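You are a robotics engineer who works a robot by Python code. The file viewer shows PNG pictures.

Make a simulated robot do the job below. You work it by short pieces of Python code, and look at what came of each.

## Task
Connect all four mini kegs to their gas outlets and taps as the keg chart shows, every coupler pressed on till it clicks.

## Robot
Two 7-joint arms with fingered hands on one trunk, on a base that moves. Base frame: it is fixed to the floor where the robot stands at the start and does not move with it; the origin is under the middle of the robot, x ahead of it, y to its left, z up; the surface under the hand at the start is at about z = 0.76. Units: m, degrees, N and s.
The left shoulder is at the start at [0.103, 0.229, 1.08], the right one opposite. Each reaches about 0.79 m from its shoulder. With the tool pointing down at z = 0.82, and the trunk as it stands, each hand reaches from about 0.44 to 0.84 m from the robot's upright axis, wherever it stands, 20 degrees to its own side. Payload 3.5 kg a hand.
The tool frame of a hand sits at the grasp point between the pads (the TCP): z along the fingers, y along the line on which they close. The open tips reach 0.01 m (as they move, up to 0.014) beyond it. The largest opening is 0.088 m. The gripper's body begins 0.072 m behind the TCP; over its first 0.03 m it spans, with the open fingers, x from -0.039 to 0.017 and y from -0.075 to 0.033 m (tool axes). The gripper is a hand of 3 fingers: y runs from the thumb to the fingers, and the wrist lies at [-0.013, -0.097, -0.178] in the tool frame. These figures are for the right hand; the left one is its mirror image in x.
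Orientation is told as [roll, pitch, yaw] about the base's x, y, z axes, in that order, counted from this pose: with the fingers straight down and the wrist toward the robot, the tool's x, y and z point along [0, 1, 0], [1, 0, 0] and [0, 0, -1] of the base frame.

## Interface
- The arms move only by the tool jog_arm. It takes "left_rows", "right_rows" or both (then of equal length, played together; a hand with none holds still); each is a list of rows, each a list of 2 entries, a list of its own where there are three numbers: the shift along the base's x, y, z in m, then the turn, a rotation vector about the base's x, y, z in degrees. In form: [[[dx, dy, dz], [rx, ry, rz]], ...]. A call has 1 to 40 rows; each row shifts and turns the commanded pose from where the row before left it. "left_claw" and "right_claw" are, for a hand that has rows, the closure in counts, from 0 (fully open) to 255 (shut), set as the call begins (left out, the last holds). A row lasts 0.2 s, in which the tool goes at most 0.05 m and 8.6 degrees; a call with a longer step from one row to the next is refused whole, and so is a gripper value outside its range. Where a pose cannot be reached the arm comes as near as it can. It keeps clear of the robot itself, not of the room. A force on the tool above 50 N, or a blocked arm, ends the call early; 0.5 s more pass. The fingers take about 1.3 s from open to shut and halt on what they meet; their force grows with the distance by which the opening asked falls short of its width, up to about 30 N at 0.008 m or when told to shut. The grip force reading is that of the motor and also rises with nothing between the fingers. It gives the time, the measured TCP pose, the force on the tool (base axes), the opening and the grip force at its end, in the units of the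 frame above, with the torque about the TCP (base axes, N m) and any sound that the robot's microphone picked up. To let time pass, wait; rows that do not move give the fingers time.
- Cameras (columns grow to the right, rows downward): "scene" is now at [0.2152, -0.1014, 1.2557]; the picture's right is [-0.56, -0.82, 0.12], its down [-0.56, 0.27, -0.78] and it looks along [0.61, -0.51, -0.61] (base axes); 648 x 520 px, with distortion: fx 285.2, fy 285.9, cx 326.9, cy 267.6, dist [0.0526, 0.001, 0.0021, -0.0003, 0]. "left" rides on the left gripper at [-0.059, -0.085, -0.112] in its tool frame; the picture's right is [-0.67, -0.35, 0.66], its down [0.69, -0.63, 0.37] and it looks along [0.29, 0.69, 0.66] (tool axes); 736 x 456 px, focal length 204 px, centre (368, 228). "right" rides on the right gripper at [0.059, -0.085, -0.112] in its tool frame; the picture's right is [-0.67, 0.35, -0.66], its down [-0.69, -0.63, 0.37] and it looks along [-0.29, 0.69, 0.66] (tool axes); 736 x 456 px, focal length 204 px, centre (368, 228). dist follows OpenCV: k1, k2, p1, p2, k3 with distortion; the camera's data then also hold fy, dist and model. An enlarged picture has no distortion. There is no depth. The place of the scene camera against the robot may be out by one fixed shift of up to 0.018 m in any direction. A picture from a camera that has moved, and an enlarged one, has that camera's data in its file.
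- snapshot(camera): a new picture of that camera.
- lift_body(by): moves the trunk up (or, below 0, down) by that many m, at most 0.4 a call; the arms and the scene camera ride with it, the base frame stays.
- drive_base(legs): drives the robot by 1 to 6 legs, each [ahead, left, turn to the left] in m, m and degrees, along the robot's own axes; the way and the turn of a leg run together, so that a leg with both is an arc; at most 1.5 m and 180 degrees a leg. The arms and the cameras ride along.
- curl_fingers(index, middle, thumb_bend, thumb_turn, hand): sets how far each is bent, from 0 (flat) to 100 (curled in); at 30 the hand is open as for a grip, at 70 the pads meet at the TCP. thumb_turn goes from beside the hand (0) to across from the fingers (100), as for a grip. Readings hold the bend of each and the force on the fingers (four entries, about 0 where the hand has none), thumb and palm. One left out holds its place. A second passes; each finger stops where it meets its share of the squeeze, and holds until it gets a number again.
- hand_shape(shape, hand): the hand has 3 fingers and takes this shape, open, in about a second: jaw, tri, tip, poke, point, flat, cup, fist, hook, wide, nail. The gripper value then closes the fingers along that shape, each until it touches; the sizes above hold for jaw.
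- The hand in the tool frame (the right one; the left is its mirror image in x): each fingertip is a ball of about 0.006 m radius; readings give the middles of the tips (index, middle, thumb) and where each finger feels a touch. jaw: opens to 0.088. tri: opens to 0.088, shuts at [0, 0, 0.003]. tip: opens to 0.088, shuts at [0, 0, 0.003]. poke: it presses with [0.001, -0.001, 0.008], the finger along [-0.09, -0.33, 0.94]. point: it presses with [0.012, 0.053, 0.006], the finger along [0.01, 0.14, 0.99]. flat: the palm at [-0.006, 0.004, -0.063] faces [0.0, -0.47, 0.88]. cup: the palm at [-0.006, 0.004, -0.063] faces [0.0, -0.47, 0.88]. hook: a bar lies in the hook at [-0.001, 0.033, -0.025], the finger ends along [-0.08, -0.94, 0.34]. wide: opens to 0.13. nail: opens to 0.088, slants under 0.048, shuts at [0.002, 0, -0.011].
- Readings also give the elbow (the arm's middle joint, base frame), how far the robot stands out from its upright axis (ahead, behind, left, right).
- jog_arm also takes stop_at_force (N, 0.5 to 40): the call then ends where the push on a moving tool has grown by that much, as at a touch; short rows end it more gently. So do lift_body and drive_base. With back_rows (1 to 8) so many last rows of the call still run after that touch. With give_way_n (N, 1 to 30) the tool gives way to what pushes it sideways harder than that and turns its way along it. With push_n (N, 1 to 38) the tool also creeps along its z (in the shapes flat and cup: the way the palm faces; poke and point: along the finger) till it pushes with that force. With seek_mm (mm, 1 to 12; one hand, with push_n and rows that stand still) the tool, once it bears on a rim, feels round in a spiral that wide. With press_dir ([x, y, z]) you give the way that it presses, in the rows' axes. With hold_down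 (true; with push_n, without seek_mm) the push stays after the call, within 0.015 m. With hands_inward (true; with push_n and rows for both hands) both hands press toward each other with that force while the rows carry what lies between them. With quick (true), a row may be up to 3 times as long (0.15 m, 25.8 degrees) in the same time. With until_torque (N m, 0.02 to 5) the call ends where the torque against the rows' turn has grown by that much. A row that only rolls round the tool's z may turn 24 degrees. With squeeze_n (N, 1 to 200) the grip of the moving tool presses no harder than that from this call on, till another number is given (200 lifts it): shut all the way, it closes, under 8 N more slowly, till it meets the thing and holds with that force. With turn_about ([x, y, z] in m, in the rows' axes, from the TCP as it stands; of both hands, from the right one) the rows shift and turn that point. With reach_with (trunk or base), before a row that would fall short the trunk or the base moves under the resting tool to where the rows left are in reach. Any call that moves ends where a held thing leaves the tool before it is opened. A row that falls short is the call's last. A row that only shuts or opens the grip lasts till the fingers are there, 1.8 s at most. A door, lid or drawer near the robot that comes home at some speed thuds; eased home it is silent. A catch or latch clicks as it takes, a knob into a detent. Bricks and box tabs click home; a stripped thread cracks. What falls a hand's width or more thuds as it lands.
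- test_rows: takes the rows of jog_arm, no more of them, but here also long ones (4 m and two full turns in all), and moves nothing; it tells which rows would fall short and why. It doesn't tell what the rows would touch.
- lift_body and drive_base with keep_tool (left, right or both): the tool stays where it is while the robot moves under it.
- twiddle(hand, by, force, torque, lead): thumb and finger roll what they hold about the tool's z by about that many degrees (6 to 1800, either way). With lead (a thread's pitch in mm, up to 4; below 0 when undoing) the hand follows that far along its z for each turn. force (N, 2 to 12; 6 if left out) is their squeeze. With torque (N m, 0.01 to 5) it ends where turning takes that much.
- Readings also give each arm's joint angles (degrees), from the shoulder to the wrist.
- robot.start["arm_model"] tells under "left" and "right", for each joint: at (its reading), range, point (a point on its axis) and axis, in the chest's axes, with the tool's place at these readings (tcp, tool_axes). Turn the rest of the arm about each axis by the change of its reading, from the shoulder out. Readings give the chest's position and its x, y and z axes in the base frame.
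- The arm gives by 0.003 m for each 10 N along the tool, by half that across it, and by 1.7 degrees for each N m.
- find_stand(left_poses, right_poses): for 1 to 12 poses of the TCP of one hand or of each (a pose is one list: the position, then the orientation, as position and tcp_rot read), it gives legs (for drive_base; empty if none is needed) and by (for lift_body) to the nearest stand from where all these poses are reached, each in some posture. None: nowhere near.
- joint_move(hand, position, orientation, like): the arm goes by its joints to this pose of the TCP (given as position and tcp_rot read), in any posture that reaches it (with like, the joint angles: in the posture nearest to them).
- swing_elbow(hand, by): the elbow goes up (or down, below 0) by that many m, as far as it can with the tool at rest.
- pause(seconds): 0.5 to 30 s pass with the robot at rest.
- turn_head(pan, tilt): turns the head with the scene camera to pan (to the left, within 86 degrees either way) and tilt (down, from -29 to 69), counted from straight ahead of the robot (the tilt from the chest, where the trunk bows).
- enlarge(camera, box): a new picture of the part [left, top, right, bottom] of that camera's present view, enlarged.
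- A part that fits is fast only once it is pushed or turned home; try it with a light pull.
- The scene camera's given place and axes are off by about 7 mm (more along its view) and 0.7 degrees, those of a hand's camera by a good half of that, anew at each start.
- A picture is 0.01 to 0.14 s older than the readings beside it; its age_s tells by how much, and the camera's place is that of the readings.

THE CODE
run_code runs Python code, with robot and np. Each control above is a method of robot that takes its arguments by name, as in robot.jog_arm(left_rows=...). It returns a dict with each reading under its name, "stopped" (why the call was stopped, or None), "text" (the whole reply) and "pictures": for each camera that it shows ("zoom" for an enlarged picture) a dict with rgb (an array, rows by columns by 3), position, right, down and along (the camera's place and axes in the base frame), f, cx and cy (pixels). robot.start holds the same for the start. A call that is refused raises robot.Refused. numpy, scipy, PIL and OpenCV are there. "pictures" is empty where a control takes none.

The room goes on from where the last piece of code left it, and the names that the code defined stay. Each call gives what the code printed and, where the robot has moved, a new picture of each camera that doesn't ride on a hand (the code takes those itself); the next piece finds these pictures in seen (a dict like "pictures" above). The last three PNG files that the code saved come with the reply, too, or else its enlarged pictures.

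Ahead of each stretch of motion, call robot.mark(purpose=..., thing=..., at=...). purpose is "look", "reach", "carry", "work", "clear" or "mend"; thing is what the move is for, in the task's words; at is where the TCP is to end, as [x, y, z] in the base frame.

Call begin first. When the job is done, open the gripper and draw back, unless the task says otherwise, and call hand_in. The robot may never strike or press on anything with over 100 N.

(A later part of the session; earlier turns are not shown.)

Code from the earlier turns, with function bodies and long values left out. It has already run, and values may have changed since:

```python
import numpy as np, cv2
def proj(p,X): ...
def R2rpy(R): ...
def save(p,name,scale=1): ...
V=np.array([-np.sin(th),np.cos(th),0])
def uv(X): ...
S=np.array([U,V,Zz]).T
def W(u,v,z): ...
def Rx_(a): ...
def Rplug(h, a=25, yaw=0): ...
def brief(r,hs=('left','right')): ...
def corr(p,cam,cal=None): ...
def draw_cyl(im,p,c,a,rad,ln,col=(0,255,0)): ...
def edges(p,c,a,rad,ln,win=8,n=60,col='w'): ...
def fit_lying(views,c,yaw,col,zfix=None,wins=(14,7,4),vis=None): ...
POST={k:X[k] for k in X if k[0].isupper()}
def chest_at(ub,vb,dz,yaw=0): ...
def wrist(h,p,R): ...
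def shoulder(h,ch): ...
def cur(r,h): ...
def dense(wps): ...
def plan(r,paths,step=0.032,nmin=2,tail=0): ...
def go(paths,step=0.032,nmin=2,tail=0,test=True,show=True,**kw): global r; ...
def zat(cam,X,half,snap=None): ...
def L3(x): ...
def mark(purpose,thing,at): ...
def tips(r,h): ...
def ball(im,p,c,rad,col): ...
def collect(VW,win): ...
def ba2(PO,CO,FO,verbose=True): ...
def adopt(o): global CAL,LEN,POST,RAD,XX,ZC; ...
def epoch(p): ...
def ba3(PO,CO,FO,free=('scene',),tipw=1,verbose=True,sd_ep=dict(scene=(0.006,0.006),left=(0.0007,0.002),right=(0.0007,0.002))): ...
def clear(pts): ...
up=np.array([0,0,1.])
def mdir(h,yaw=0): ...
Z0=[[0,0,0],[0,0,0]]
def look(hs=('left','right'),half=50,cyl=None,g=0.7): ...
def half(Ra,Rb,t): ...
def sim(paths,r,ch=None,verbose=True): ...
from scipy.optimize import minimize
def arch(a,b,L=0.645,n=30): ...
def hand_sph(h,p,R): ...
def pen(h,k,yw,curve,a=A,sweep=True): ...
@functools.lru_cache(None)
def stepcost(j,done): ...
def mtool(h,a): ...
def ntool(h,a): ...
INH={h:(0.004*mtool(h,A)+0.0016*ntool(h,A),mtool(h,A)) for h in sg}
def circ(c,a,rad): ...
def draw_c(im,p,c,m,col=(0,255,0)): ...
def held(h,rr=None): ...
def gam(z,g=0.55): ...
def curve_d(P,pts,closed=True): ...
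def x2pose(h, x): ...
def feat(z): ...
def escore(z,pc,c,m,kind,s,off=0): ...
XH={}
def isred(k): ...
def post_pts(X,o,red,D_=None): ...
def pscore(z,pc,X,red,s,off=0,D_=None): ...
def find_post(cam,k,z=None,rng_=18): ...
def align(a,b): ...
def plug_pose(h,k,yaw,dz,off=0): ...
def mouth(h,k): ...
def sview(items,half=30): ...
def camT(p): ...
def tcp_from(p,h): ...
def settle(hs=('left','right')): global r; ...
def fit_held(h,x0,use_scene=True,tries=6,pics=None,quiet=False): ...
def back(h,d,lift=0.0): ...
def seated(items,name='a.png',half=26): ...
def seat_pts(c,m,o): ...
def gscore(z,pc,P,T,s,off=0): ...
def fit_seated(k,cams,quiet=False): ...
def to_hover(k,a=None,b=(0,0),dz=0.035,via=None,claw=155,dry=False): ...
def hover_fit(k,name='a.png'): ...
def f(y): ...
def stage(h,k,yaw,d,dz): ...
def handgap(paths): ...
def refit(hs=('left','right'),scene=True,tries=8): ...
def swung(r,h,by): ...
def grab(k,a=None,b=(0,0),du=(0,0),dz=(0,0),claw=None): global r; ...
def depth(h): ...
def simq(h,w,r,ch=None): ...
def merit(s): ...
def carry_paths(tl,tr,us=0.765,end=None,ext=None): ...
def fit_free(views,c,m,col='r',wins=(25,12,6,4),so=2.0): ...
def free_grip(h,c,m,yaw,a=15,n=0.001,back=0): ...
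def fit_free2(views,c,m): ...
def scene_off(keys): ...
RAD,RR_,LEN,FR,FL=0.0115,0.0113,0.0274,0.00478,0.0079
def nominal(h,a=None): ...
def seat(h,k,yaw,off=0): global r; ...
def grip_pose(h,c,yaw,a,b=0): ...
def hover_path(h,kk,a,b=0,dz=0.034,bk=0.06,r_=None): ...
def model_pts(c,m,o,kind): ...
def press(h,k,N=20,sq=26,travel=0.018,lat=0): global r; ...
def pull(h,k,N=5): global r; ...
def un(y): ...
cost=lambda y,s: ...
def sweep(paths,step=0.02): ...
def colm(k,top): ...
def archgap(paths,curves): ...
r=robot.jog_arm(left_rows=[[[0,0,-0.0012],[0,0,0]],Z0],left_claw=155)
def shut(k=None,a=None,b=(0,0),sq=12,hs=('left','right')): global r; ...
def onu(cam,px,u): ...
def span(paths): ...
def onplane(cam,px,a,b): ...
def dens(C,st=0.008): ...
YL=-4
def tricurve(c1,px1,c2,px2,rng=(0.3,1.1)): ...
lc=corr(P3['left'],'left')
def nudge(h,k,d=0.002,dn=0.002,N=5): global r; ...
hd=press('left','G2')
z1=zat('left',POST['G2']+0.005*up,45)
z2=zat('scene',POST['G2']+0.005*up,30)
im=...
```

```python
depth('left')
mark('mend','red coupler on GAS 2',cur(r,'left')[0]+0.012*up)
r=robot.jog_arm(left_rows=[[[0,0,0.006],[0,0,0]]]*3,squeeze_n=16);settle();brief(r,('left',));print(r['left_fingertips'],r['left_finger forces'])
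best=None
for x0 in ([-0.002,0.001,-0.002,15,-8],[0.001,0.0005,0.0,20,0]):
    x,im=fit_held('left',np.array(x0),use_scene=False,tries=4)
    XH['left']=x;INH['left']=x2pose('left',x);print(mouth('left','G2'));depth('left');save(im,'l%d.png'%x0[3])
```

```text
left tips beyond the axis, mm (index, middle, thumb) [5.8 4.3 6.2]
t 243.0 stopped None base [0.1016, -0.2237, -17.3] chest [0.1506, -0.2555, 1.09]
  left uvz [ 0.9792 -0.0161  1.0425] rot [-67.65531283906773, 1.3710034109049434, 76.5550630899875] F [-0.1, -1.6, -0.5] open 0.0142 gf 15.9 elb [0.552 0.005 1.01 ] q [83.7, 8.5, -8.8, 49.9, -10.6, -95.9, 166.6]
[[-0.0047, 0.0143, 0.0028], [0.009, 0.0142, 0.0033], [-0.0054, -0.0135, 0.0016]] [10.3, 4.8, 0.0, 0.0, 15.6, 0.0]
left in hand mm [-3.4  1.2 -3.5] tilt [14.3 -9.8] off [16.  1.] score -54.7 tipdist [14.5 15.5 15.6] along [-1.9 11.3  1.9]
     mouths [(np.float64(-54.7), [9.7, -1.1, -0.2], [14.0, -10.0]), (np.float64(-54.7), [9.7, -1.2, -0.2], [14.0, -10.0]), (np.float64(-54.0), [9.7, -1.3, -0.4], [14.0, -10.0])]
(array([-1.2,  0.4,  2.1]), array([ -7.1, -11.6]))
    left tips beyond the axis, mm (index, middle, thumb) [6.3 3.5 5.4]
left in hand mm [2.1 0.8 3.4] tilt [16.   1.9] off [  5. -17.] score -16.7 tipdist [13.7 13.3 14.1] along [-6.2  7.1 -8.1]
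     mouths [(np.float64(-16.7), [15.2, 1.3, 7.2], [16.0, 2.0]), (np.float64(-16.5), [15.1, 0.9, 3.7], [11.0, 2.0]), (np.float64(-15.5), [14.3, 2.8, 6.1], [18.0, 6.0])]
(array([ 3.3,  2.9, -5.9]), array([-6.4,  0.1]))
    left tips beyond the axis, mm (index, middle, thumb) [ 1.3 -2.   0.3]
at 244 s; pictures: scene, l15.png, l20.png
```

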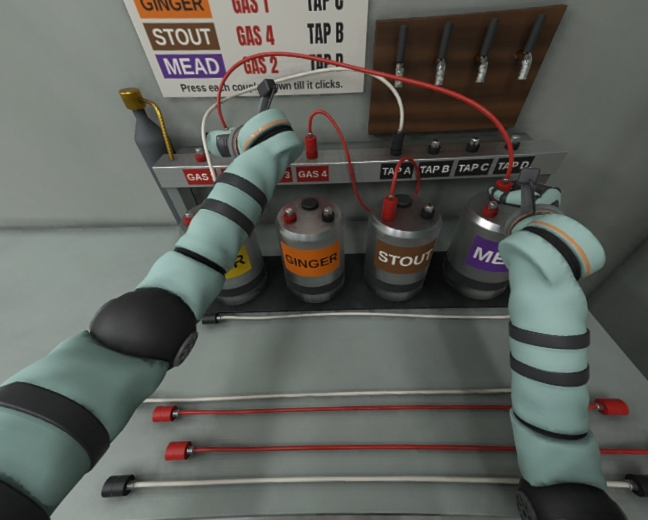

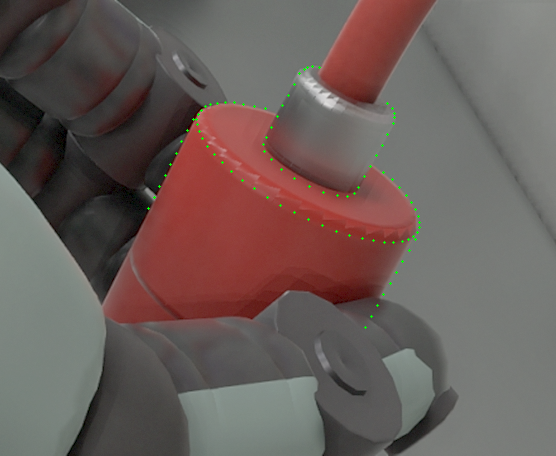

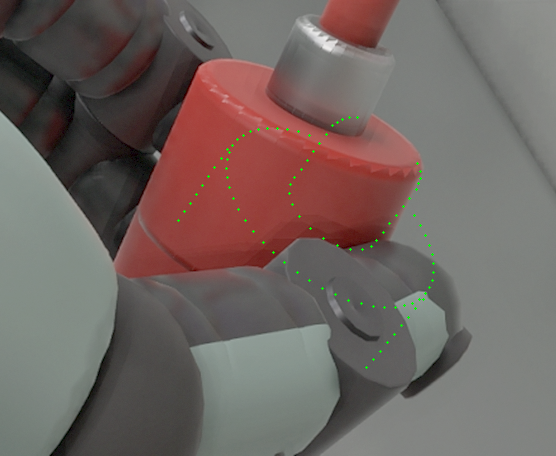

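```python
XH['left']=np.array([-0.0034,0.0012,-0.0035,14.3,-9.8]);refit(('left',),scene=False,tries=3);print(mouth('left','G2'))
sn=robot.snapshot(camera='left');print([k for k in sn.keys()][:8], sn.get('left_ft_force'), list(lc.keys()))
v=[];OB={}
for cam,k in (('left','G3'),('left','G4'),('scene','G1'),('scene','G3'),('scene','TB'),('right','TB')):
    try:
        o=find_post(cam,k);OB[cam,k]=o;print(cam,k,'e uvz mm',(S.T@o['e']*1000).round(2),round(o['score'],1),'keys',list(o.keys()) if not v else '');v.append(o['im'])
    except Exception as e: print(cam,k,e)
save(np.hstack(v),'a.png')
z=zat('left',POST['G3']-0.008*up,26);im=gam(z,0.55)
for a in proj(corr(z,'left'),post_pts(POST['G3'],corr(z,'left')['position'],True)[0]): cv2.circle(im,tuple(np.round(a).astype(int)),2,(0,255,0),-1)
save(im,'b.png')
```

```text
left in hand mm [-4.1  1.6 -3.8] tilt [ 15. -14.] off [15.  1.] score -53.0 tipdist [14.2 16.1 15.6] along [-2.  11.   3.8]
     mouths [(np.float64(-53.0), [8.7, -1.7, -0.3], [15.0, -14.0]), (np.float64(-52.8), [8.7, -1.9, -0.6], [15.0, -14.0]), (np.float64(-52.7), [8.7, -1.9, -0.7], [15.0, -14.0])]
     [10.3, 4.8, 0.0, 0.0, 15.6, 0.0]
(array([-1. , -0.2,  3.1]), array([ -6.1, -15.6]))
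['stopped', 'text', 'taken', 'pictures'] None ['position', 'right', 'down', 'along', 'f', 'cx', 'cy', 'age_s', 'rgb']
left G3 e uvz mm [-0.55  0.39 -0.33] 26.7 keys ['k', 'z', 'cam', 'px', 'off', 'score', 'e', 'im']
left G4 e uvz mm [ 0.2  -0.2   0.26] 0.0 keys 
scene G1 e uvz mm [-0.42  0.93  0.01] 32.8 keys 
scene G3 e uvz mm [ 1.8  -3.02  3.03] 1.2 keys 
scene TB e uvz mm [ 0.11 -0.05  0.32] 41.9 keys 
right TB e uvz mm [ 0.23 -2.21  0.08] 39.8 keys
at 244 s; pictures: l.png, a.png, b.png
```

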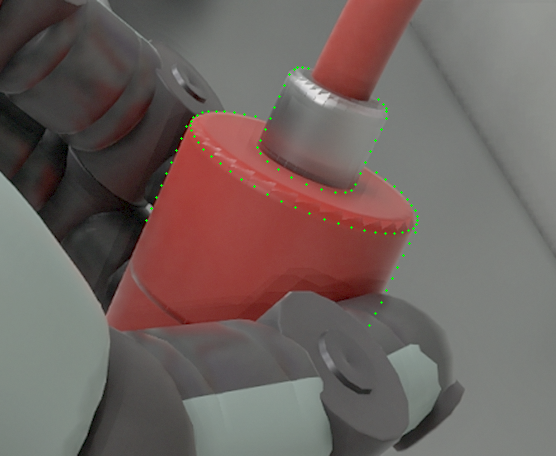

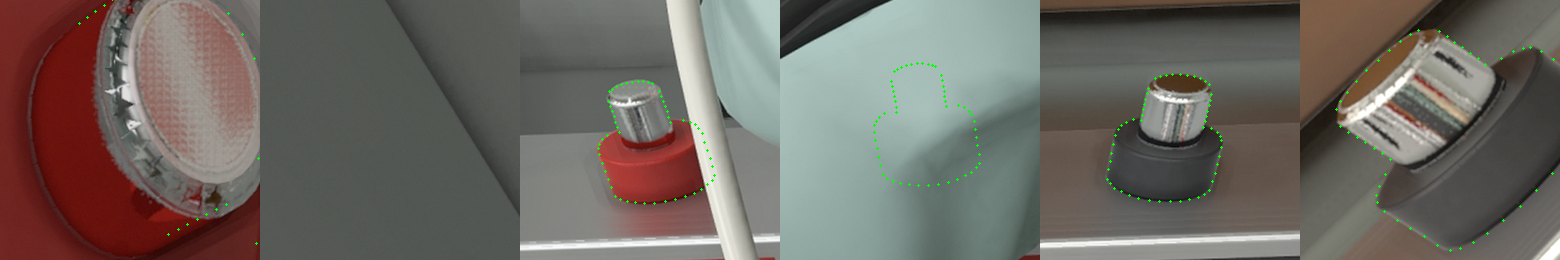

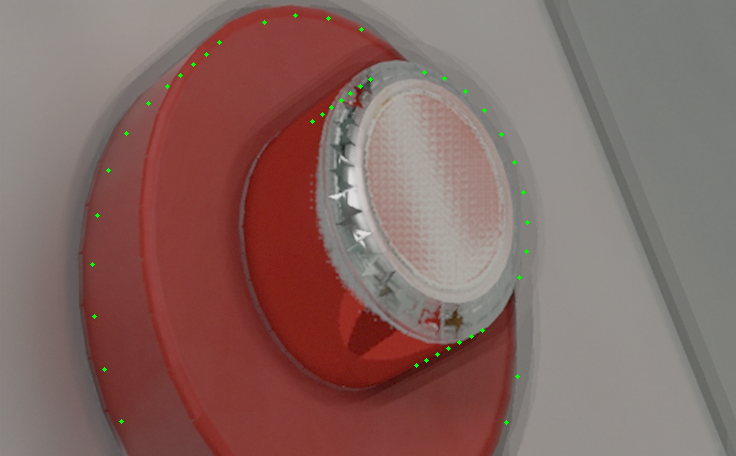

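```python
def post3d(cam,k,half=28):
    z=zat(cam,POST[k]-0.009*up,half);pc=corr(z,cam);ray_=POST[k]-pc['position'];D=np.linalg.norm(ray_);ray_/=D;res=[]
    for t in np.arange(-0.008,0.0081,0.001):
        P,T=post_pts(POST[k]+t*ray_,pc['position'],isred(k))
        f_=lambda o,s: -gscore(z,pc,P,T,s,o)
        o=min([(f_(np.array([a,b]),3),a,b) for a in range(-30,31,3) for b in range(-30,31,3)])[1:]
        for s in (3,1.5): m_=minimize(f_,np.array(o,float),args=(s,),method='Nelder-Mead',options=dict(initial_simplex=np.vstack([o,np.array(o)+np.eye(2)*1.5]),xatol=.05,fatol=.01));o=m_.x
        res.append((-m_.fun,t,*o))
    res=np.array(res);print(cam,k,res[:,0].round(0));b=res[res[:,0].argmax()]
    e=b[1]*ray_+(b[2]*np.array(pc['right'])+b[3]*np.array(pc['down']))*D/pc['f'];print('  offset uvz mm',(S.T@e*1000).round(1),'D',round(D,3))
    im=gam(z,0.55)
    for a in proj(pc,post_pts(POST[k]+e,pc['position'],isred(k))[0]): cv2.circle(im,tuple(np.round(a).astype(int)),2,(0,255,0),-1)
    return e,im
e1,i1=post3d('left','G3');e2,i2=post3d('right','TB',18)
save(np.hstack([i1,i2]),'a.png')
```

```text
left G3 [24. 24. 27. 28. 29. 29. 26. 27. 28. 28. 26. 23. 22. 21. 19. 18. 21.]
  offset uvz mm [-2.5 -0.   3.4] D 0.129
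right TB [27. 28. 29. 29. 31. 36. 39. 41. 42. 42. 43. 43. 42. 41. 39. 37. 36.]
  offset uvz mm [ 0. -3.  0.] D 0.258
at 244 s; pictures: a.png
```

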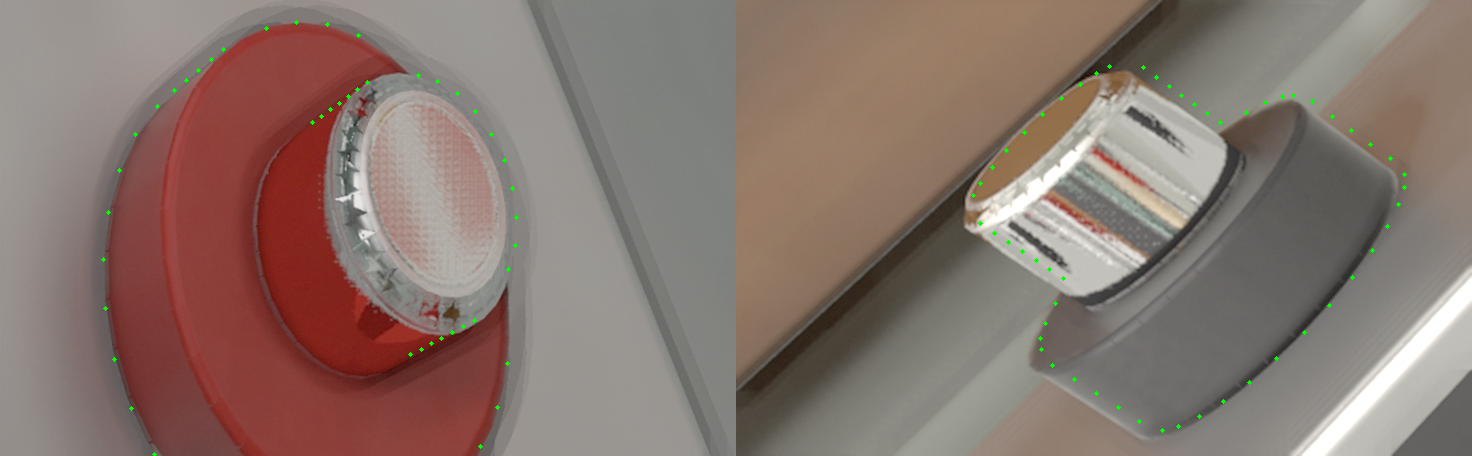

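```python
XH['left']=np.array([-0.0037,0.0014,-0.0036,14.6,-12]);INH['left']=x2pose('left',XH['left'])
POST0={k:v.copy() for k,v in POST.items()}
POST['G2']=POST0['G2']+W(-0.002,0.0003,0.0017)
p1=plug_pose('left','G2',YL,0.004);print(uv(p1[0]),R2rpy(p1[1]),uv(wrist('left',*p1)))
sim({'left':[p1,plug_pose('left','G2',YL,-0.016)]},r)
mark('mend','red coupler onto GAS 2',plug_pose('left','G2',YL,-0.011)[0])
go({'left':[p1]},step=0.004,nmin=4,tail=1,squeeze_n=14);settle(['left'])
refit(('left',),scene=False,tries=4);depth('left');print(mouth('left','G2'),r['left_fingertips'])
```

```text
[ 0.9773 -0.018   1.0462] [-75.4 -12.   76.7] [ 0.8093 -0.1316  1.0576]
left 4 maxerr 0.0 min table 0.215 min rack 0.745 qend [ 78.   9. -17.  51. -24. -91. 169.] q6 min -96.0
every row is in reach
left fingertips at the last pose, as now bent (base frame): [[0.936, -0.294, 1.031], [0.932, -0.292, 1.019], [0.929, -0.321, 1.032]]
t 250.7 stopped None base [0.1016, -0.2237, -17.3] chest [0.1513, -0.2567, 1.0906]
  left uvz [ 0.9768 -0.0194  1.0454] rot [-75.9, -12.2, 76.6] F [-1.0, -0.6, -0.5] open 0.0144 gf 14.3 elb [0.54  0.012 0.992] q [79.6, 8.9, -15.8, 51.1, -24.5, -90.3, 167.8]
   err left [-0.6 -1.4 -0.8] 0.6
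   out [0.827, 0.258, 0.289, 0.365] {}
left in hand mm [-4.7  1.6 -3.8] tilt [ 13.8 -19.5] off [ 8. -1.] score -57.1 tipdist [14.8 15.3 16.2] along [-2.3 10.4 -1.1]
     mouths [(np.float64(-57.1), [7.9, -3.0, -0.8], [14.0, -19.0]), (np.float64(-57.1), [7.9, -3.0, -0.8], [14.0, -20.0]), (np.float64(-57.0), [7.9, -2.9, -0.7], [14.0, -19.0])]
     [10.4, 3.0, 0.0, 0.0, 11.8, 0.1]
    left tips beyond the axis, mm (index, middle, thumb) [5.6 2.4 6.7]
(array([ 0.1, -4.4,  4.1]), array([ 0.2, -7.3])) [[-0.0038, 0.0151, 0.0025], [0.0091, 0.0123, 0.0022], [-0.0121, -0.0118, 0.0016]]
at 251 s; pictures: scene, l.png
```

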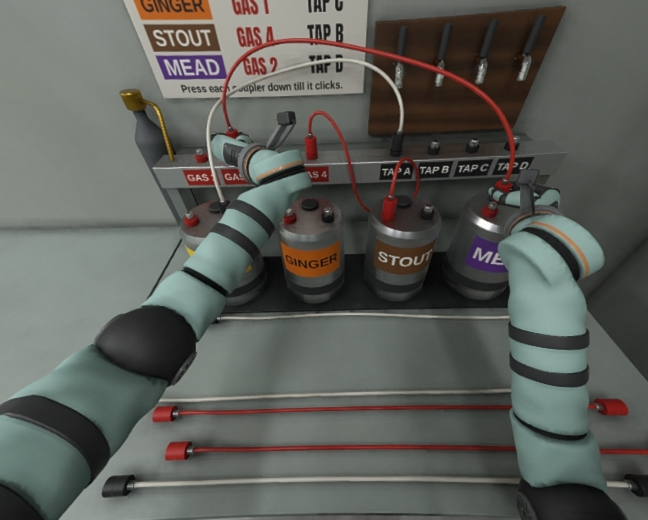

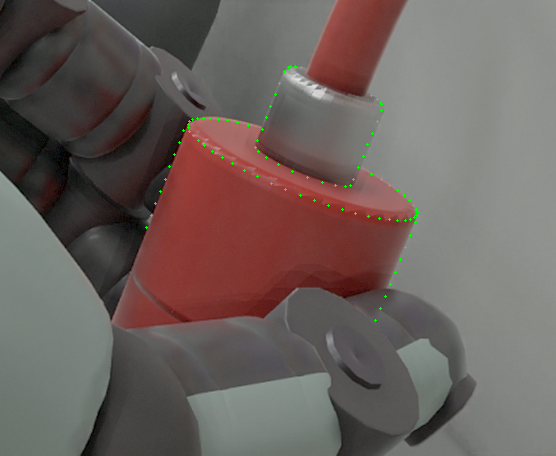

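```python
h='left';c,m=INH[h];R=Rplug(h,XH[h][3],YL);tgt=-up-np.radians(2.5)*V;tgt/=np.linalg.norm(tgt);R=align(R@m,tgt)@R
pp=lambda dz:(POST['G2']+dz*up-R@(c+m*LEN/2),R)
go({h:[pp(0.0025),pp(-0.007)]},step=0.004,stop_at_force=3.5,tail=1,show=False,test=False,squeeze_n=12);hd=r.get('heard');settle([h])
print(r['t'],r['stopped'],hd,(S.T@r['left_ft_force']).round(1),r['left_finger forces'],r['left_fingertips'],mouth(h,'G2'),r['right_fingertips'],r['right_finger forces'])
refit(('left',),scene=False,tries=2);depth('left');print(mouth('left','G2'))
```

```text
253.3 stopped in row 11 (left hand): the force on the tool changed by as much as was asked; the commanded pose now lies on the row's line, as far along as the tool got None [0.  0.6 1.3] [8.4, 2.7, 0.1, 0.0, 9.8, 0.0] [[-0.0042, 0.0153, 0.0037], [0.0088, 0.0129, 0.0032], [-0.0099, -0.0107, 0.0025]] (array([0.2, 2.8, 0.5]), array([ 0. , -2.8])) [[0.0057, 0.0113, 0.0034], [-0.0095, 0.0129, 0.003], [0.001, -0.0167, 0.0023]] [8.6, 3.4, 0.1, 0.1, 12.1, 0.1]
left in hand mm [-3.9  1.6 -4.7] tilt [ 12.7 -16.7] off [ 5. -5.] score -58.0 tipdist [15.9 15.7 15.4] along [-2.5 10.3 -0.6]
     mouths [(np.float64(-58.0), [8.9, -2.3, -1.8], [13.0, -17.0]), (np.float64(-55.9), [9.1, -1.4, -1.2], [14.0, -14.0])]
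     [8.4, 2.7, 0.1, 0.0, 9.8, 0.0]
    left tips beyond the axis, mm (index, middle, thumb) [7.9 4.7 8. ]
(array([-1. ,  3.5, -0. ]), array([-1.3, -0.1]))
at 254 s; pictures: scene, l.png
```

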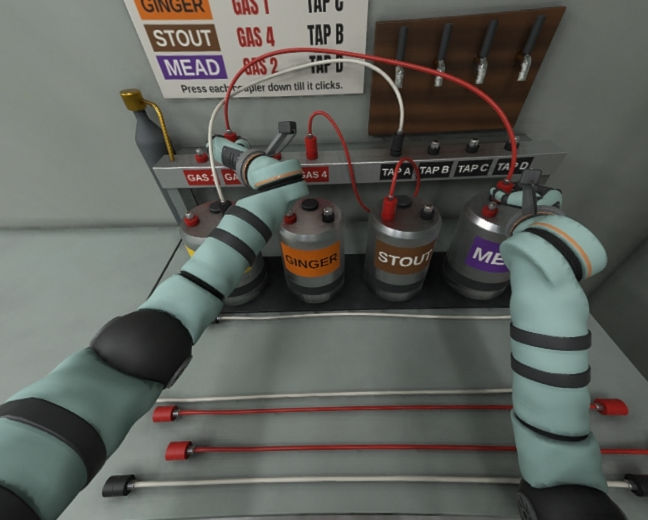

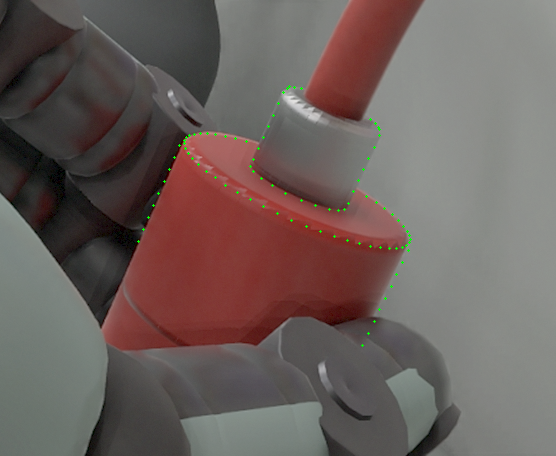

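```python
rows=[[L3(W(0.0004,-0.0017,0.0008)),[0,0,0]],[L3(W(0.0004,-0.0016,0)),[0,0,0]],Z0]+[[[0,0,-0.0025],[0,0,0]]]*4+[Z0]
r=robot.jog_arm(left_rows=rows,stop_at_force=3.5);hd=r.get('heard');settle([h])
print(r['t'],r['stopped'],hd,(S.T@r['left_ft_force']).round(1),r['left_finger forces'],r['left_fingertips'],mouth(h,'G2'),r['right_fingertips'],r['right_finger forces'])
refit(('left',),scene=False,tries=2);depth('left');print(mouth('left','G2'))
```

```text
255.7 stopped in row 7 (left hand): the force on the tool changed by as much as was asked; the commanded pose now lies on the row's line, as far along as the tool got None [1.1 0.4 1.9] [7.7, 2.8, 0.0, 0.0, 10.4, 0.0] [[-0.0039, 0.0137, 0.0023], [0.0091, 0.0113, 0.0028], [-0.0105, -0.0102, 0.0022]] (array([-0.8, -0.9, -3.2]), array([-1.4,  0. ])) [[0.0059, 0.0114, 0.0041], [-0.008, 0.0135, 0.0036], [-0.0001, -0.0169, 0.0027]] [8.7, 3.7, 0.0, 0.0, 12.8, 0.0]
left in hand mm [-2.6  1.6 -6.2] tilt [ 21.7 -18.2] off [ 15. -39.] score -56.1 tipdist [14.7 14.2 16.5] along [-1.9 10.5 -0.3]
     mouths [(np.float64(-56.1), [9.4, -2.7, -1.3], [22.0, -18.0]), (np.float64(-13.1), [9.8, -2.3, -3.8], [6.0, -13.0])]
     [7.7, 2.8, 0.0, 0.0, 10.4, 0.0]
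    left tips beyond the axis, mm (index, middle, thumb) [ 7.9  3.8 10.1]
(array([-0.5, -1.1, -3.9]), array([ 7.3, -1. ]))
at 256 s; pictures: scene, l.png
```

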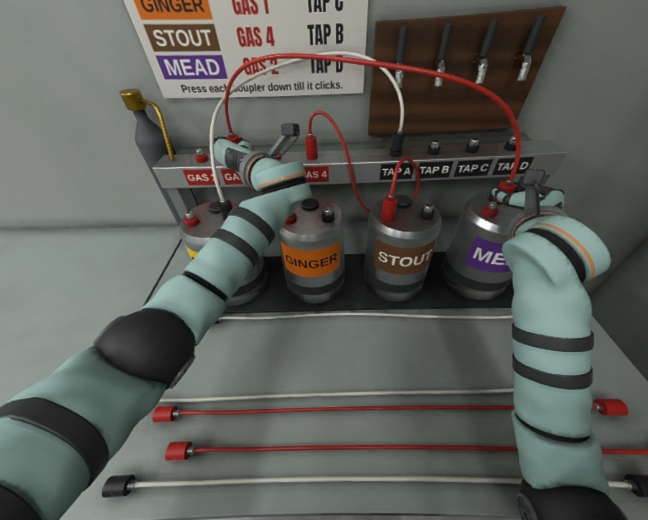

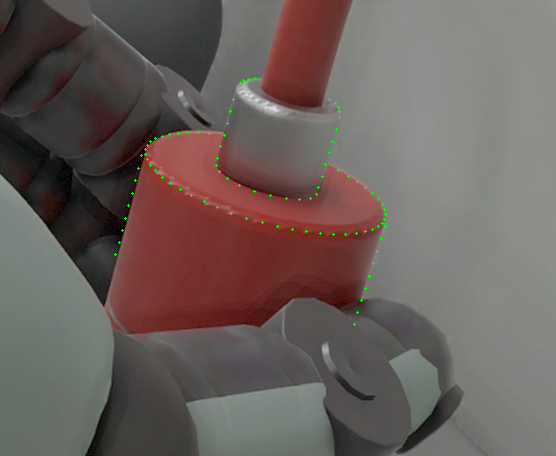

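```python
mark('work','red coupler onto GAS 2',cur(r,'left')[0]-0.008*up)
rows=[[L3(W(0.0012,0.0004,-0.002)),[0,0,0]]]+[[[0,0,-0.003],[0,0,0]]]*4+[Z0]
r=robot.jog_arm(left_rows=rows,stop_at_force=10,squeeze_n=14);hd=r.get('heard');settle([h])
print(r['t'],r['stopped'],hd,(S.T@r['left_ft_force']).round(1),r['left_finger forces'],r['left_fingertips'],mouth(h,'G2'),r['right_fingertips'],r['right_finger forces'])
refit(('left',),scene=False,tries=3);depth('left');print(mouth('left','G2'))
z1=zat('left',POST['G2']+0.005*up,45);z2=zat('scene',POST['G2']+0.005*up,30)
save(np.hstack([gam(z1,0.6),cv2.resize(gam(z2,0.7),(568,456))]),'a.png')
```

```text
257.8 stopped in row 6 (left hand): the force on the tool changed by as much as was asked; the commanded pose now lies on the row's line, as far along as the tool got None [2.  2.1 2.4] [9.0, 3.8, 0.0, 0.0, 12.4, 0.0] [[-0.0039, 0.0137, 0.0023], [0.0091, 0.0113, 0.0028], [-0.0107, -0.0094, 0.0006]] (array([ 1.7, -2.3, -8.1]), array([ 7.6, -1.1])) [[0.0059, 0.0114, 0.0041], [-0.008, 0.0135, 0.0036], [0.0008, -0.0169, 0.002]] [8.9, 3.2, 0.0, 0.0, 12.4, 0.0]
left in hand mm [-4.1  2.5 -7.5] tilt [ 18.5 -18. ] off [36. -1.] score -57.2 tipdist [14.9 14.4 15.9] along [-0.4 12.2  0.1]
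     mouths [(np.float64(-57.2), [8.3, -1.8, -3.4], [18.0, -18.0]), (np.float64(-57.1), [8.3, -1.8, -3.5], [18.0, -18.0]), (np.float64(-56.9), [8.2, -2.1, -3.7], [18.0, -18.0])]
     [9.0, 3.8, 0.0, 0.0, 12.4, 0.0]
    left tips beyond the axis, mm (index, middle, thumb) [8.8 5.4 9.3]
(array([-0.1, -2. , -6.3]), array([ 4.6, -1.1]))
at 258 s; pictures: scene, l.png, a.png
```

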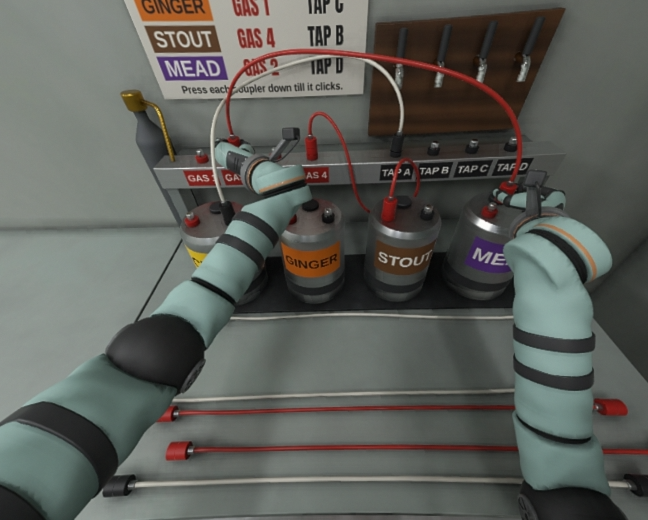

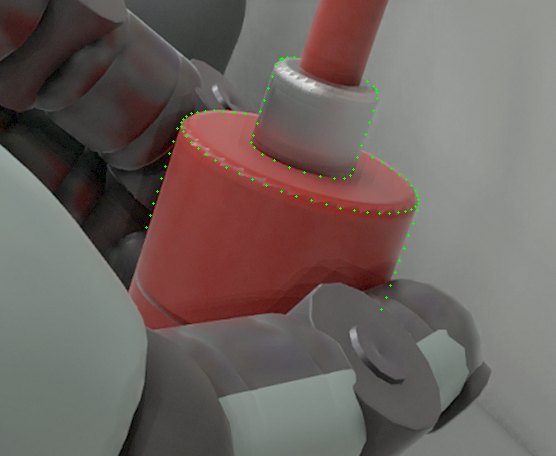

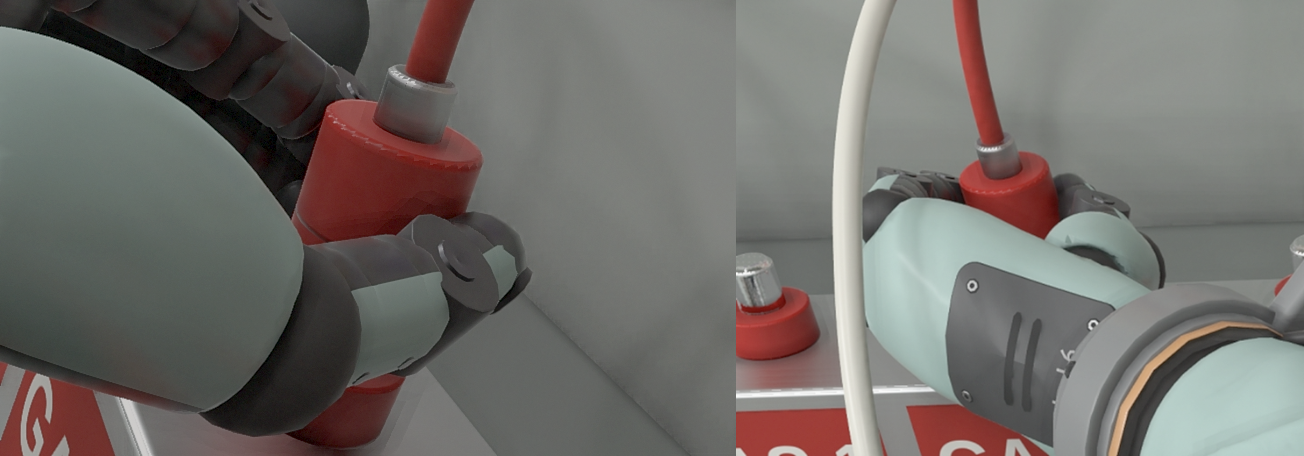

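```python
POST['G2']=POST['G2']+W(0,-0.0006,0)
nominal('left');g=plug_pose('left','G2',YL,-0.0062);p,R=cur(r,'left');print(uv(p),uv(g[0]))
mark('mend','red coupler on GAS 2',g[0])
rows=plan(r,{'left':[g]},step=0.005,nmin=4)['left_rows']
r=robot.jog_arm(left_rows=[Z0,Z0]+rows+[Z0],left_claw=162);hd=r.get('heard');settle([h])
print(r['t'],r['stopped'],hd,(S.T@r['left_ft_force']).round(1),r['left_finger forces'],r['left_fingertips'],r['left_opening'],'err',(S.T@(cur(r,h)[0]-g[0])*1000).round(1))
z1=zat('left',POST['G2']+0.005*up,45);z2=zat('scene',POST['G2']+0.005*up,30)
im=gam(z1,0.6);draw_cyl(im,corr(z1,'left'),POST['G2']+(LEN/2-0.0062)*up,-up,RAD,LEN)
save(np.hstack([im,cv2.resize(gam(z2,0.7),(568,456))]),'a.png')
```

```text
[ 0.9799 -0.0198  1.0343] [ 0.9752 -0.0181  1.0437]
265.1 None None [ 0.1  0.7 -0.6] [0.0, 0.0, 0.1, 0.0, 0.0, 0.1] [[-0.0052, 0.0222, 0.0041], [0.0093, 0.0219, 0.0033], [0.0005, -0.0226, 0.003]] 0.0318 err [ 0.3  0.7 -0.2]
at 265 s; pictures: scene, a.png
```

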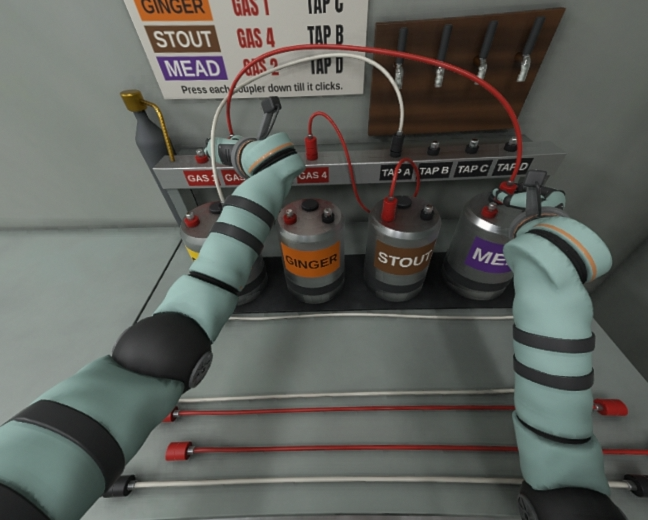

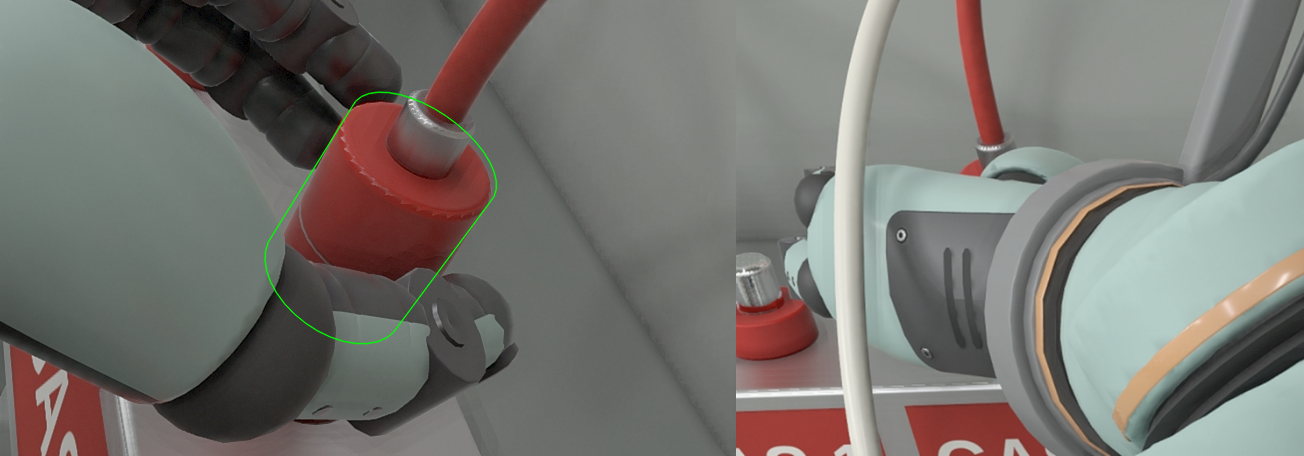

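```python
mark('work','red coupler onto GAS 2',cur(r,'left')[0]-0.006*up)
r=robot.jog_arm(left_rows=[[[0,0,-0.0005],[0,0,0]],Z0,Z0],left_claw=255,squeeze_n=26);print(r['t'],r.get('heard'),r['left_finger forces'],r['left_fingertips'],r['left_ft_force'])
hd=press('left','G2',travel=0.015);print(r['left_fingertips'])
if hd: pull('left','G2')
z1=zat('left',POST['G2']+0.005*up,45);z2=zat('scene',POST['G2']+0.005*up,30)
save(np.hstack([gam(z1,0.6),cv2.resize(gam(z2,0.7),(568,456))]),'a.png')
```

```text
266.8 None [14.1, 9.1, 0.0, 0.0, 22.6, 0.0] [[-0.0057, 0.0075, 0.0031], [0.0099, 0.0107, 0.003], [-0.0002, -0.0168, 0.0018]] [4.2, -1.3, 0.5]
press G2 None HEARD None F [13.5, 0.4, 13.9] [17.8, 9.5, 0.0, 0.1, 22.0, 0.0] 0.0108
  mouth (array([ 1.6,  1.8, -9.7]), array([1.5, 0.1]))
[[-0.0056, 0.009, 0.0041], [0.0099, 0.0107, 0.003], [-0.004, -0.0163, 0.0024]]
at 269 s; pictures: scene, a.png
```

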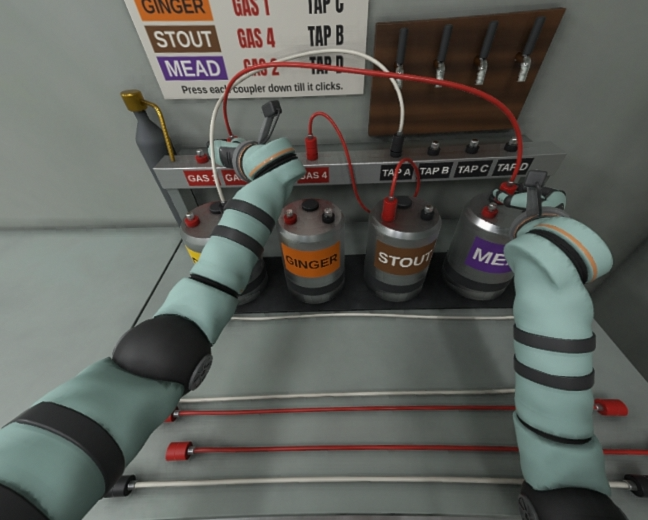

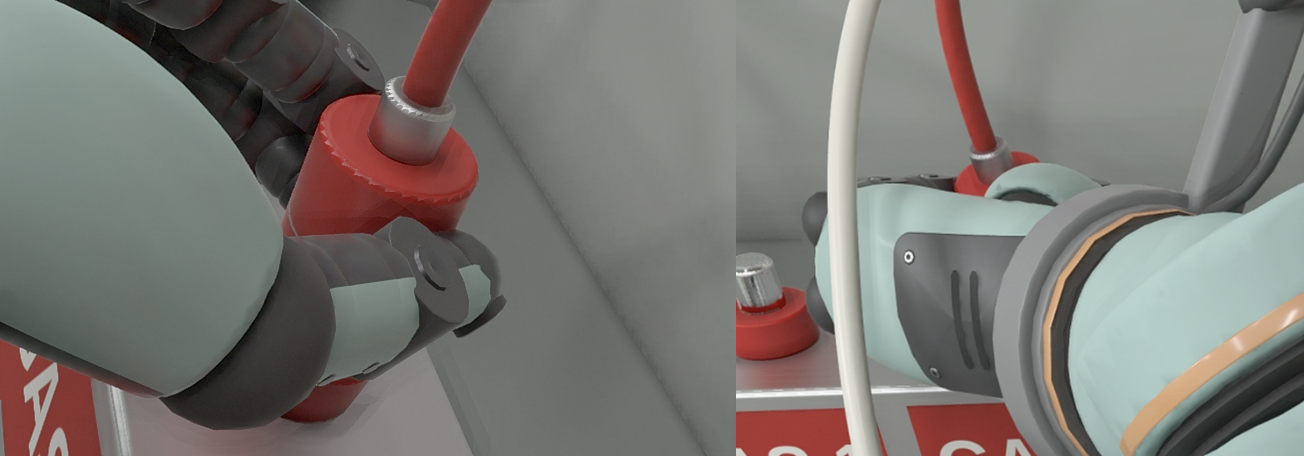

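```python
print(r['t'],r['left_position'],r['left_moment'],r['left_touch'],r['left_joint angles'])
XH['left']=np.array([0.001,-0.003,-0.005,24,-5]);refit(('left',),scene=False,tries=4);depth('left');print(mouth('left','G2'))
```

```text
268.7 [0.9273735496650056, -0.3059542678890671, 1.0402027204039763] [0.1, -0.07, -0.02] [[-0.0042, 0.0074, 0.0007], [0.0098, 0.0082, 0.0026], [-0.003, -0.0127, -0.0003]] [78.5, 4.0, -2.5, 53.7, -28.8, -86.8, 166.0]
left in hand mm [ 1.  -2.8 -4.2] tilt [23.2 -6.4] off [ 3. -4.] score -62.5 tipdist [15.3 15.  15.8] along [-4.1  9.4 -0.5]
     mouths [(np.float64(-62.5), [13.5, -4.3, 1.2], [23.0, -6.0]), (np.float64(-62.3), [13.4, -4.6, 1.1], [23.0, -7.0]), (np.float64(-62.1), [13.4, -4.6, 1.0], [23.0, -7.0])]
     [17.8, 9.5, 0.0, 0.1, 22.0, 0.0]
    left tips beyond the axis, mm (index, middle, thumb) [10.1  3.1  8. ]
(array([-0.3, -2.2, -6.4]), array([ 8.9, -4.8]))
at 269 s; pictures: l.png
```

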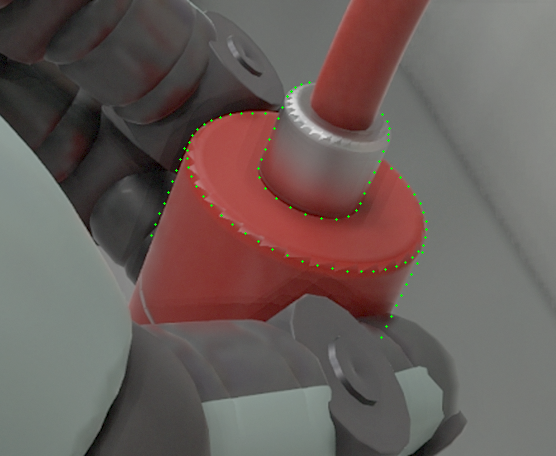

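```python
POST['G2']=POST['G2']+W(-0.0006,-0.0016,0)
nominal('left',10);g=plug_pose('left','G2',YL,-0.0064,W(-0.0015,-0.0004,0));p,R=cur(r,'left');print(uv(p),uv(g[0]))
mark('mend','red coupler on GAS 2',g[0])
r=robot.jog_arm(left_rows=[[[0,0,0.005],[0,0,0]]]*2+[Z0],left_claw=165);settle([h]);print(r['t'],uv(cur(r,h)[0]),r['left_ft_force'])
go({h:[g]},step=0.005,nmin=2,tail=1,show=False,test=False);settle([h])
print(r['t'],r['stopped'],(S.T@r['left_ft_force']).round(1),r['left_finger forces'],r['left_fingertips'],r['left_opening'],'err',(S.T@(cur(r,h)[0]-g[0])*1000).round(1))
XH['left']=np.array([0.003,0.0,0.001,11,0]);refit(('left',),scene=False,tries=3);depth('left');print(mouth('left','G2'))
```

```text
[ 0.9764 -0.0163  1.0402] [ 0.9731 -0.0201  1.0435]
270.3 [ 0.9747 -0.0147  1.037 ] [-0.5, -0.3, 0.1]
272.6 None [0.9 0.1 0.2] [0.1, 0.0, 0.0, 0.0, 0.1, 0.1] [[-0.0052, 0.0219, 0.0033], [0.0089, 0.0216, 0.0035], [-0.0001, -0.0221, 0.0034]] 0.0314 err [-0.2  1.1  0.2]
left in hand mm [ 2.8  0.3 -0. ] tilt [16.7 -1.6] off [-1.  5.] score -63.5 tipdist [22.1 21.6 22.8] along [-7.4  6.2 -1.2]
     mouths [(np.float64(-63.5), [15.9, -0.1, 3.9], [17.0, -2.0]), (np.float64(-63.3), [15.9, -0.3, 3.7], [17.0, -2.0]), (np.float64(-59.9), [15.7, -0.8, 2.3], [16.0, -1.0])]
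     [0.1, 0.0, 0.0, 0.0, 0.1, 0.1]
    left tips beyond the axis, mm (index, middle, thumb) [5.5 1.6 4.1]
(array([-0.4,  1.3, -5.9]), array([ 5.7, -0.1]))
at 273 s; pictures: scene, l.png
```

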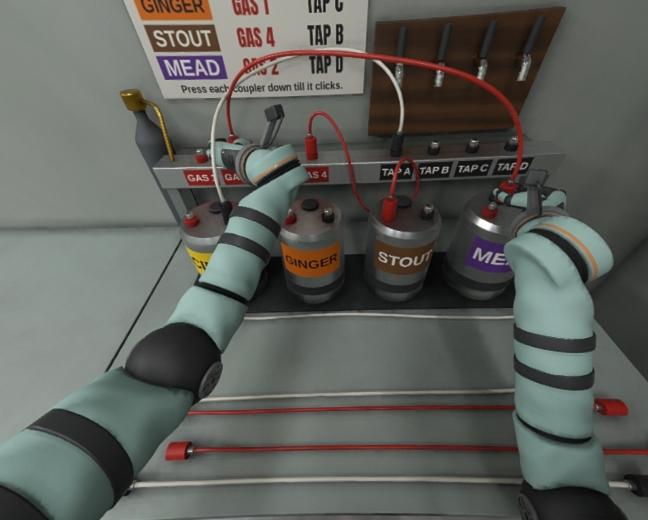

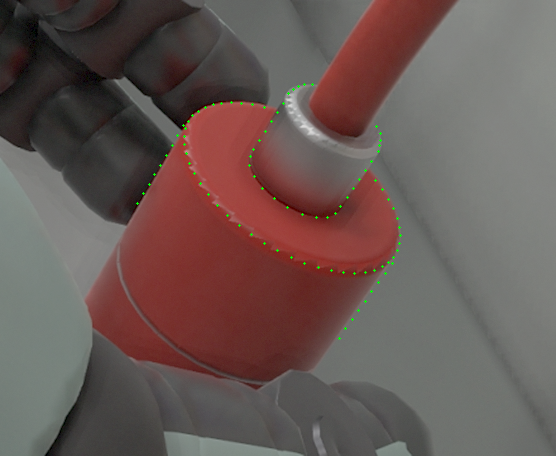

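```python
mark('work','red coupler onto GAS 2',cur(r,'left')[0]-0.006*up)
r=robot.jog_arm(left_rows=[[L3(W(-0.0022,0,-0.0008)),[0,0,0]],Z0,Z0],left_claw=255,squeeze_n=24);print(r['t'],r.get('heard'),r['left_finger forces'],r['left_fingertips'],(S.T@r['left_ft_force']).round(1),r['left_opening'])
if r['left_opening']>0.0128:
    hd=press('left','G2',N=21,sq=24,travel=0.027,lat=W(0,-0.001,0));print(r['left_fingertips'],(S.T@r['left_ft_force']).round(1))
    if hd: pull('left','G2')
refit(('left',),scene=False,tries=3);depth('left');print(mouth('left','G2'))
```

```text
273.7 None [11.7, 5.2, 0.0, 0.1, 16.8, 0.0] [[-0.0054, 0.0148, 0.0025], [0.0097, 0.0154, 0.0038], [-0.0003, -0.0141, 0.0021]] [ 0.5 -0.2 -0.4] 0.0173
press G2 stopped in row 10 (left hand): the force on the tool changed HEARD None F [-0.4, 2.5, 7.0] [16.6, 7.9, 0.0, 0.1, 22.6, 0.1] 0.016
  mouth (array([ -4.2,   0.9, -14.2]), array([ 6.7, -0.1]))
[[-0.0017, 0.0157, 0.0028], [0.011, 0.0142, 0.0019], [-0.0059, -0.0117, 0.0022]] [-1.1  2.3  7. ]
left in hand mm [1.9 1.8 5.6] tilt [19.  -3.1] off [ 28. -50.] score -28.7 tipdist [13.8 14.4 13.9] along [-5.1  6.7 -7.8]
     mouths [(np.float64(-28.7), [14.8, 1.0, 10.1], [19.0, -3.0]), (np.float64(-19.5), [17.0, 0.5, 5.8], [11.0, -4.0]), (np.float64(-19.1), [16.2, 0.7, 4.2], [12.0, -2.0])]
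     [16.6, 7.9, 0.0, 0.1, 22.6, 0.1]
    left tips beyond the axis, mm (index, middle, thumb) [-1.5 -6.5 -0.7]
(array([  2. ,   2.4, -14.1]), array([ 9. , -1.4]))
at 277 s; pictures: scene, l.png
```

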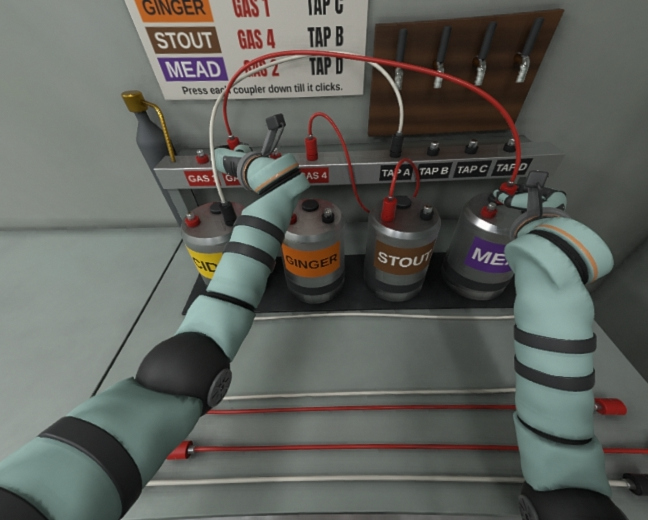

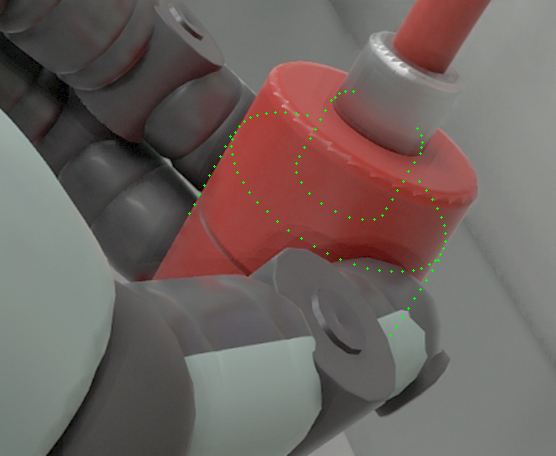

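```python
print(r['text'][:300]);print(r['left_joint angles'],r['left_moment'],r['left_touch'])
for x0 in ([-0.002,0.001,0.003,6,-8],[-0.003,0.002,0.002,10,-5]):
    XH['left']=np.array(x0);refit(('left',),scene=False,tries=4);depth('left');print(mouth('left','G2'))
z1=zat('left',POST['G2']-0.005*up,45);z2=zat('scene',POST['G2']+0.005*up,30)
save(np.hstack([gam(z1,0.6),cv2.resize(gam(z2,0.7),(568,456))]),'a.png')
```

```text
t: 276.5
left_position: [0.9191, -0.3059, 1.0356]
left_tcp_rot: [-79.8, -1.1, 76.6]
left_ft_force: [-0.4, 2.5, 7.0]
left_moment: [0.08, -0.01, -0.03]
left_opening: 0.016
left_finger_force: 23.8
left_shape: jaw
left_bend: [61.0, 64.0, 63.0, 98.0]
left_finger forces: [16.6, 7.9, 0.0, 0.1, 22.6, 0.1]
l
[76.0, -2.0, 6.7, 55.3, -44.9, -78.6, 165.0] [0.08, -0.01, -0.03] [[-0.0032, 0.0129, 0.0038], [0.0077, 0.0111, 0.0039], [-0.0064, -0.0092, 0.0033]]
left in hand mm [-4.1  2.4  3.8] tilt [12.6 -9.1] off [-1. -4.] score -59.4 tipdist [13.6 14.8 14.3] along [ 0.  12.3  0.2]
     mouths [(np.float64(-59.4), [9.1, 0.2, 6.7], [13.0, -9.0]), (np.float64(-59.4), [9.1, 0.4, 7.0], [13.0, -9.0]), (np.float64(-39.5), [10.5, -1.2, 4.8], [7.0, -12.0])]
     [16.6, 7.9, 0.0, 0.1, 22.6, 0.1]
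    left tips beyond the axis, mm (index, middle, thumb) [-1.4 -5.  -1.1]
(array([-0.3,  1.3, -7.9]), array([ 3.1, -7.7]))
left in hand mm [-4.   2.6  3.9] tilt [12.5 -9. ] off [-11. -24.] score -60.1 tipdist [13.4 14.7 14.5] along [-0.1 12.2  0. ]
     mouths [(np.float64(-60.1), [9.2, 0.4, 6.9], [12.0, -9.0]), (np.float64(-59.9), [9.1, 0.2, 6.6], [12.0, -9.0]), (np.float64(-55.4), [9.0, 0.3, 6.3], [13.0, -7.0])]
     [16.6, 7.9, 0.0, 0.1, 22.6, 0.1]
    left tips beyond the axis, mm (index, middle, thumb) [-1.6 -5.2 -1.3]
(array([-0.2,  1.6, -8. ]), array([ 2.9, -7.7]))
at 277 s; pictures: l.png, a.png
```

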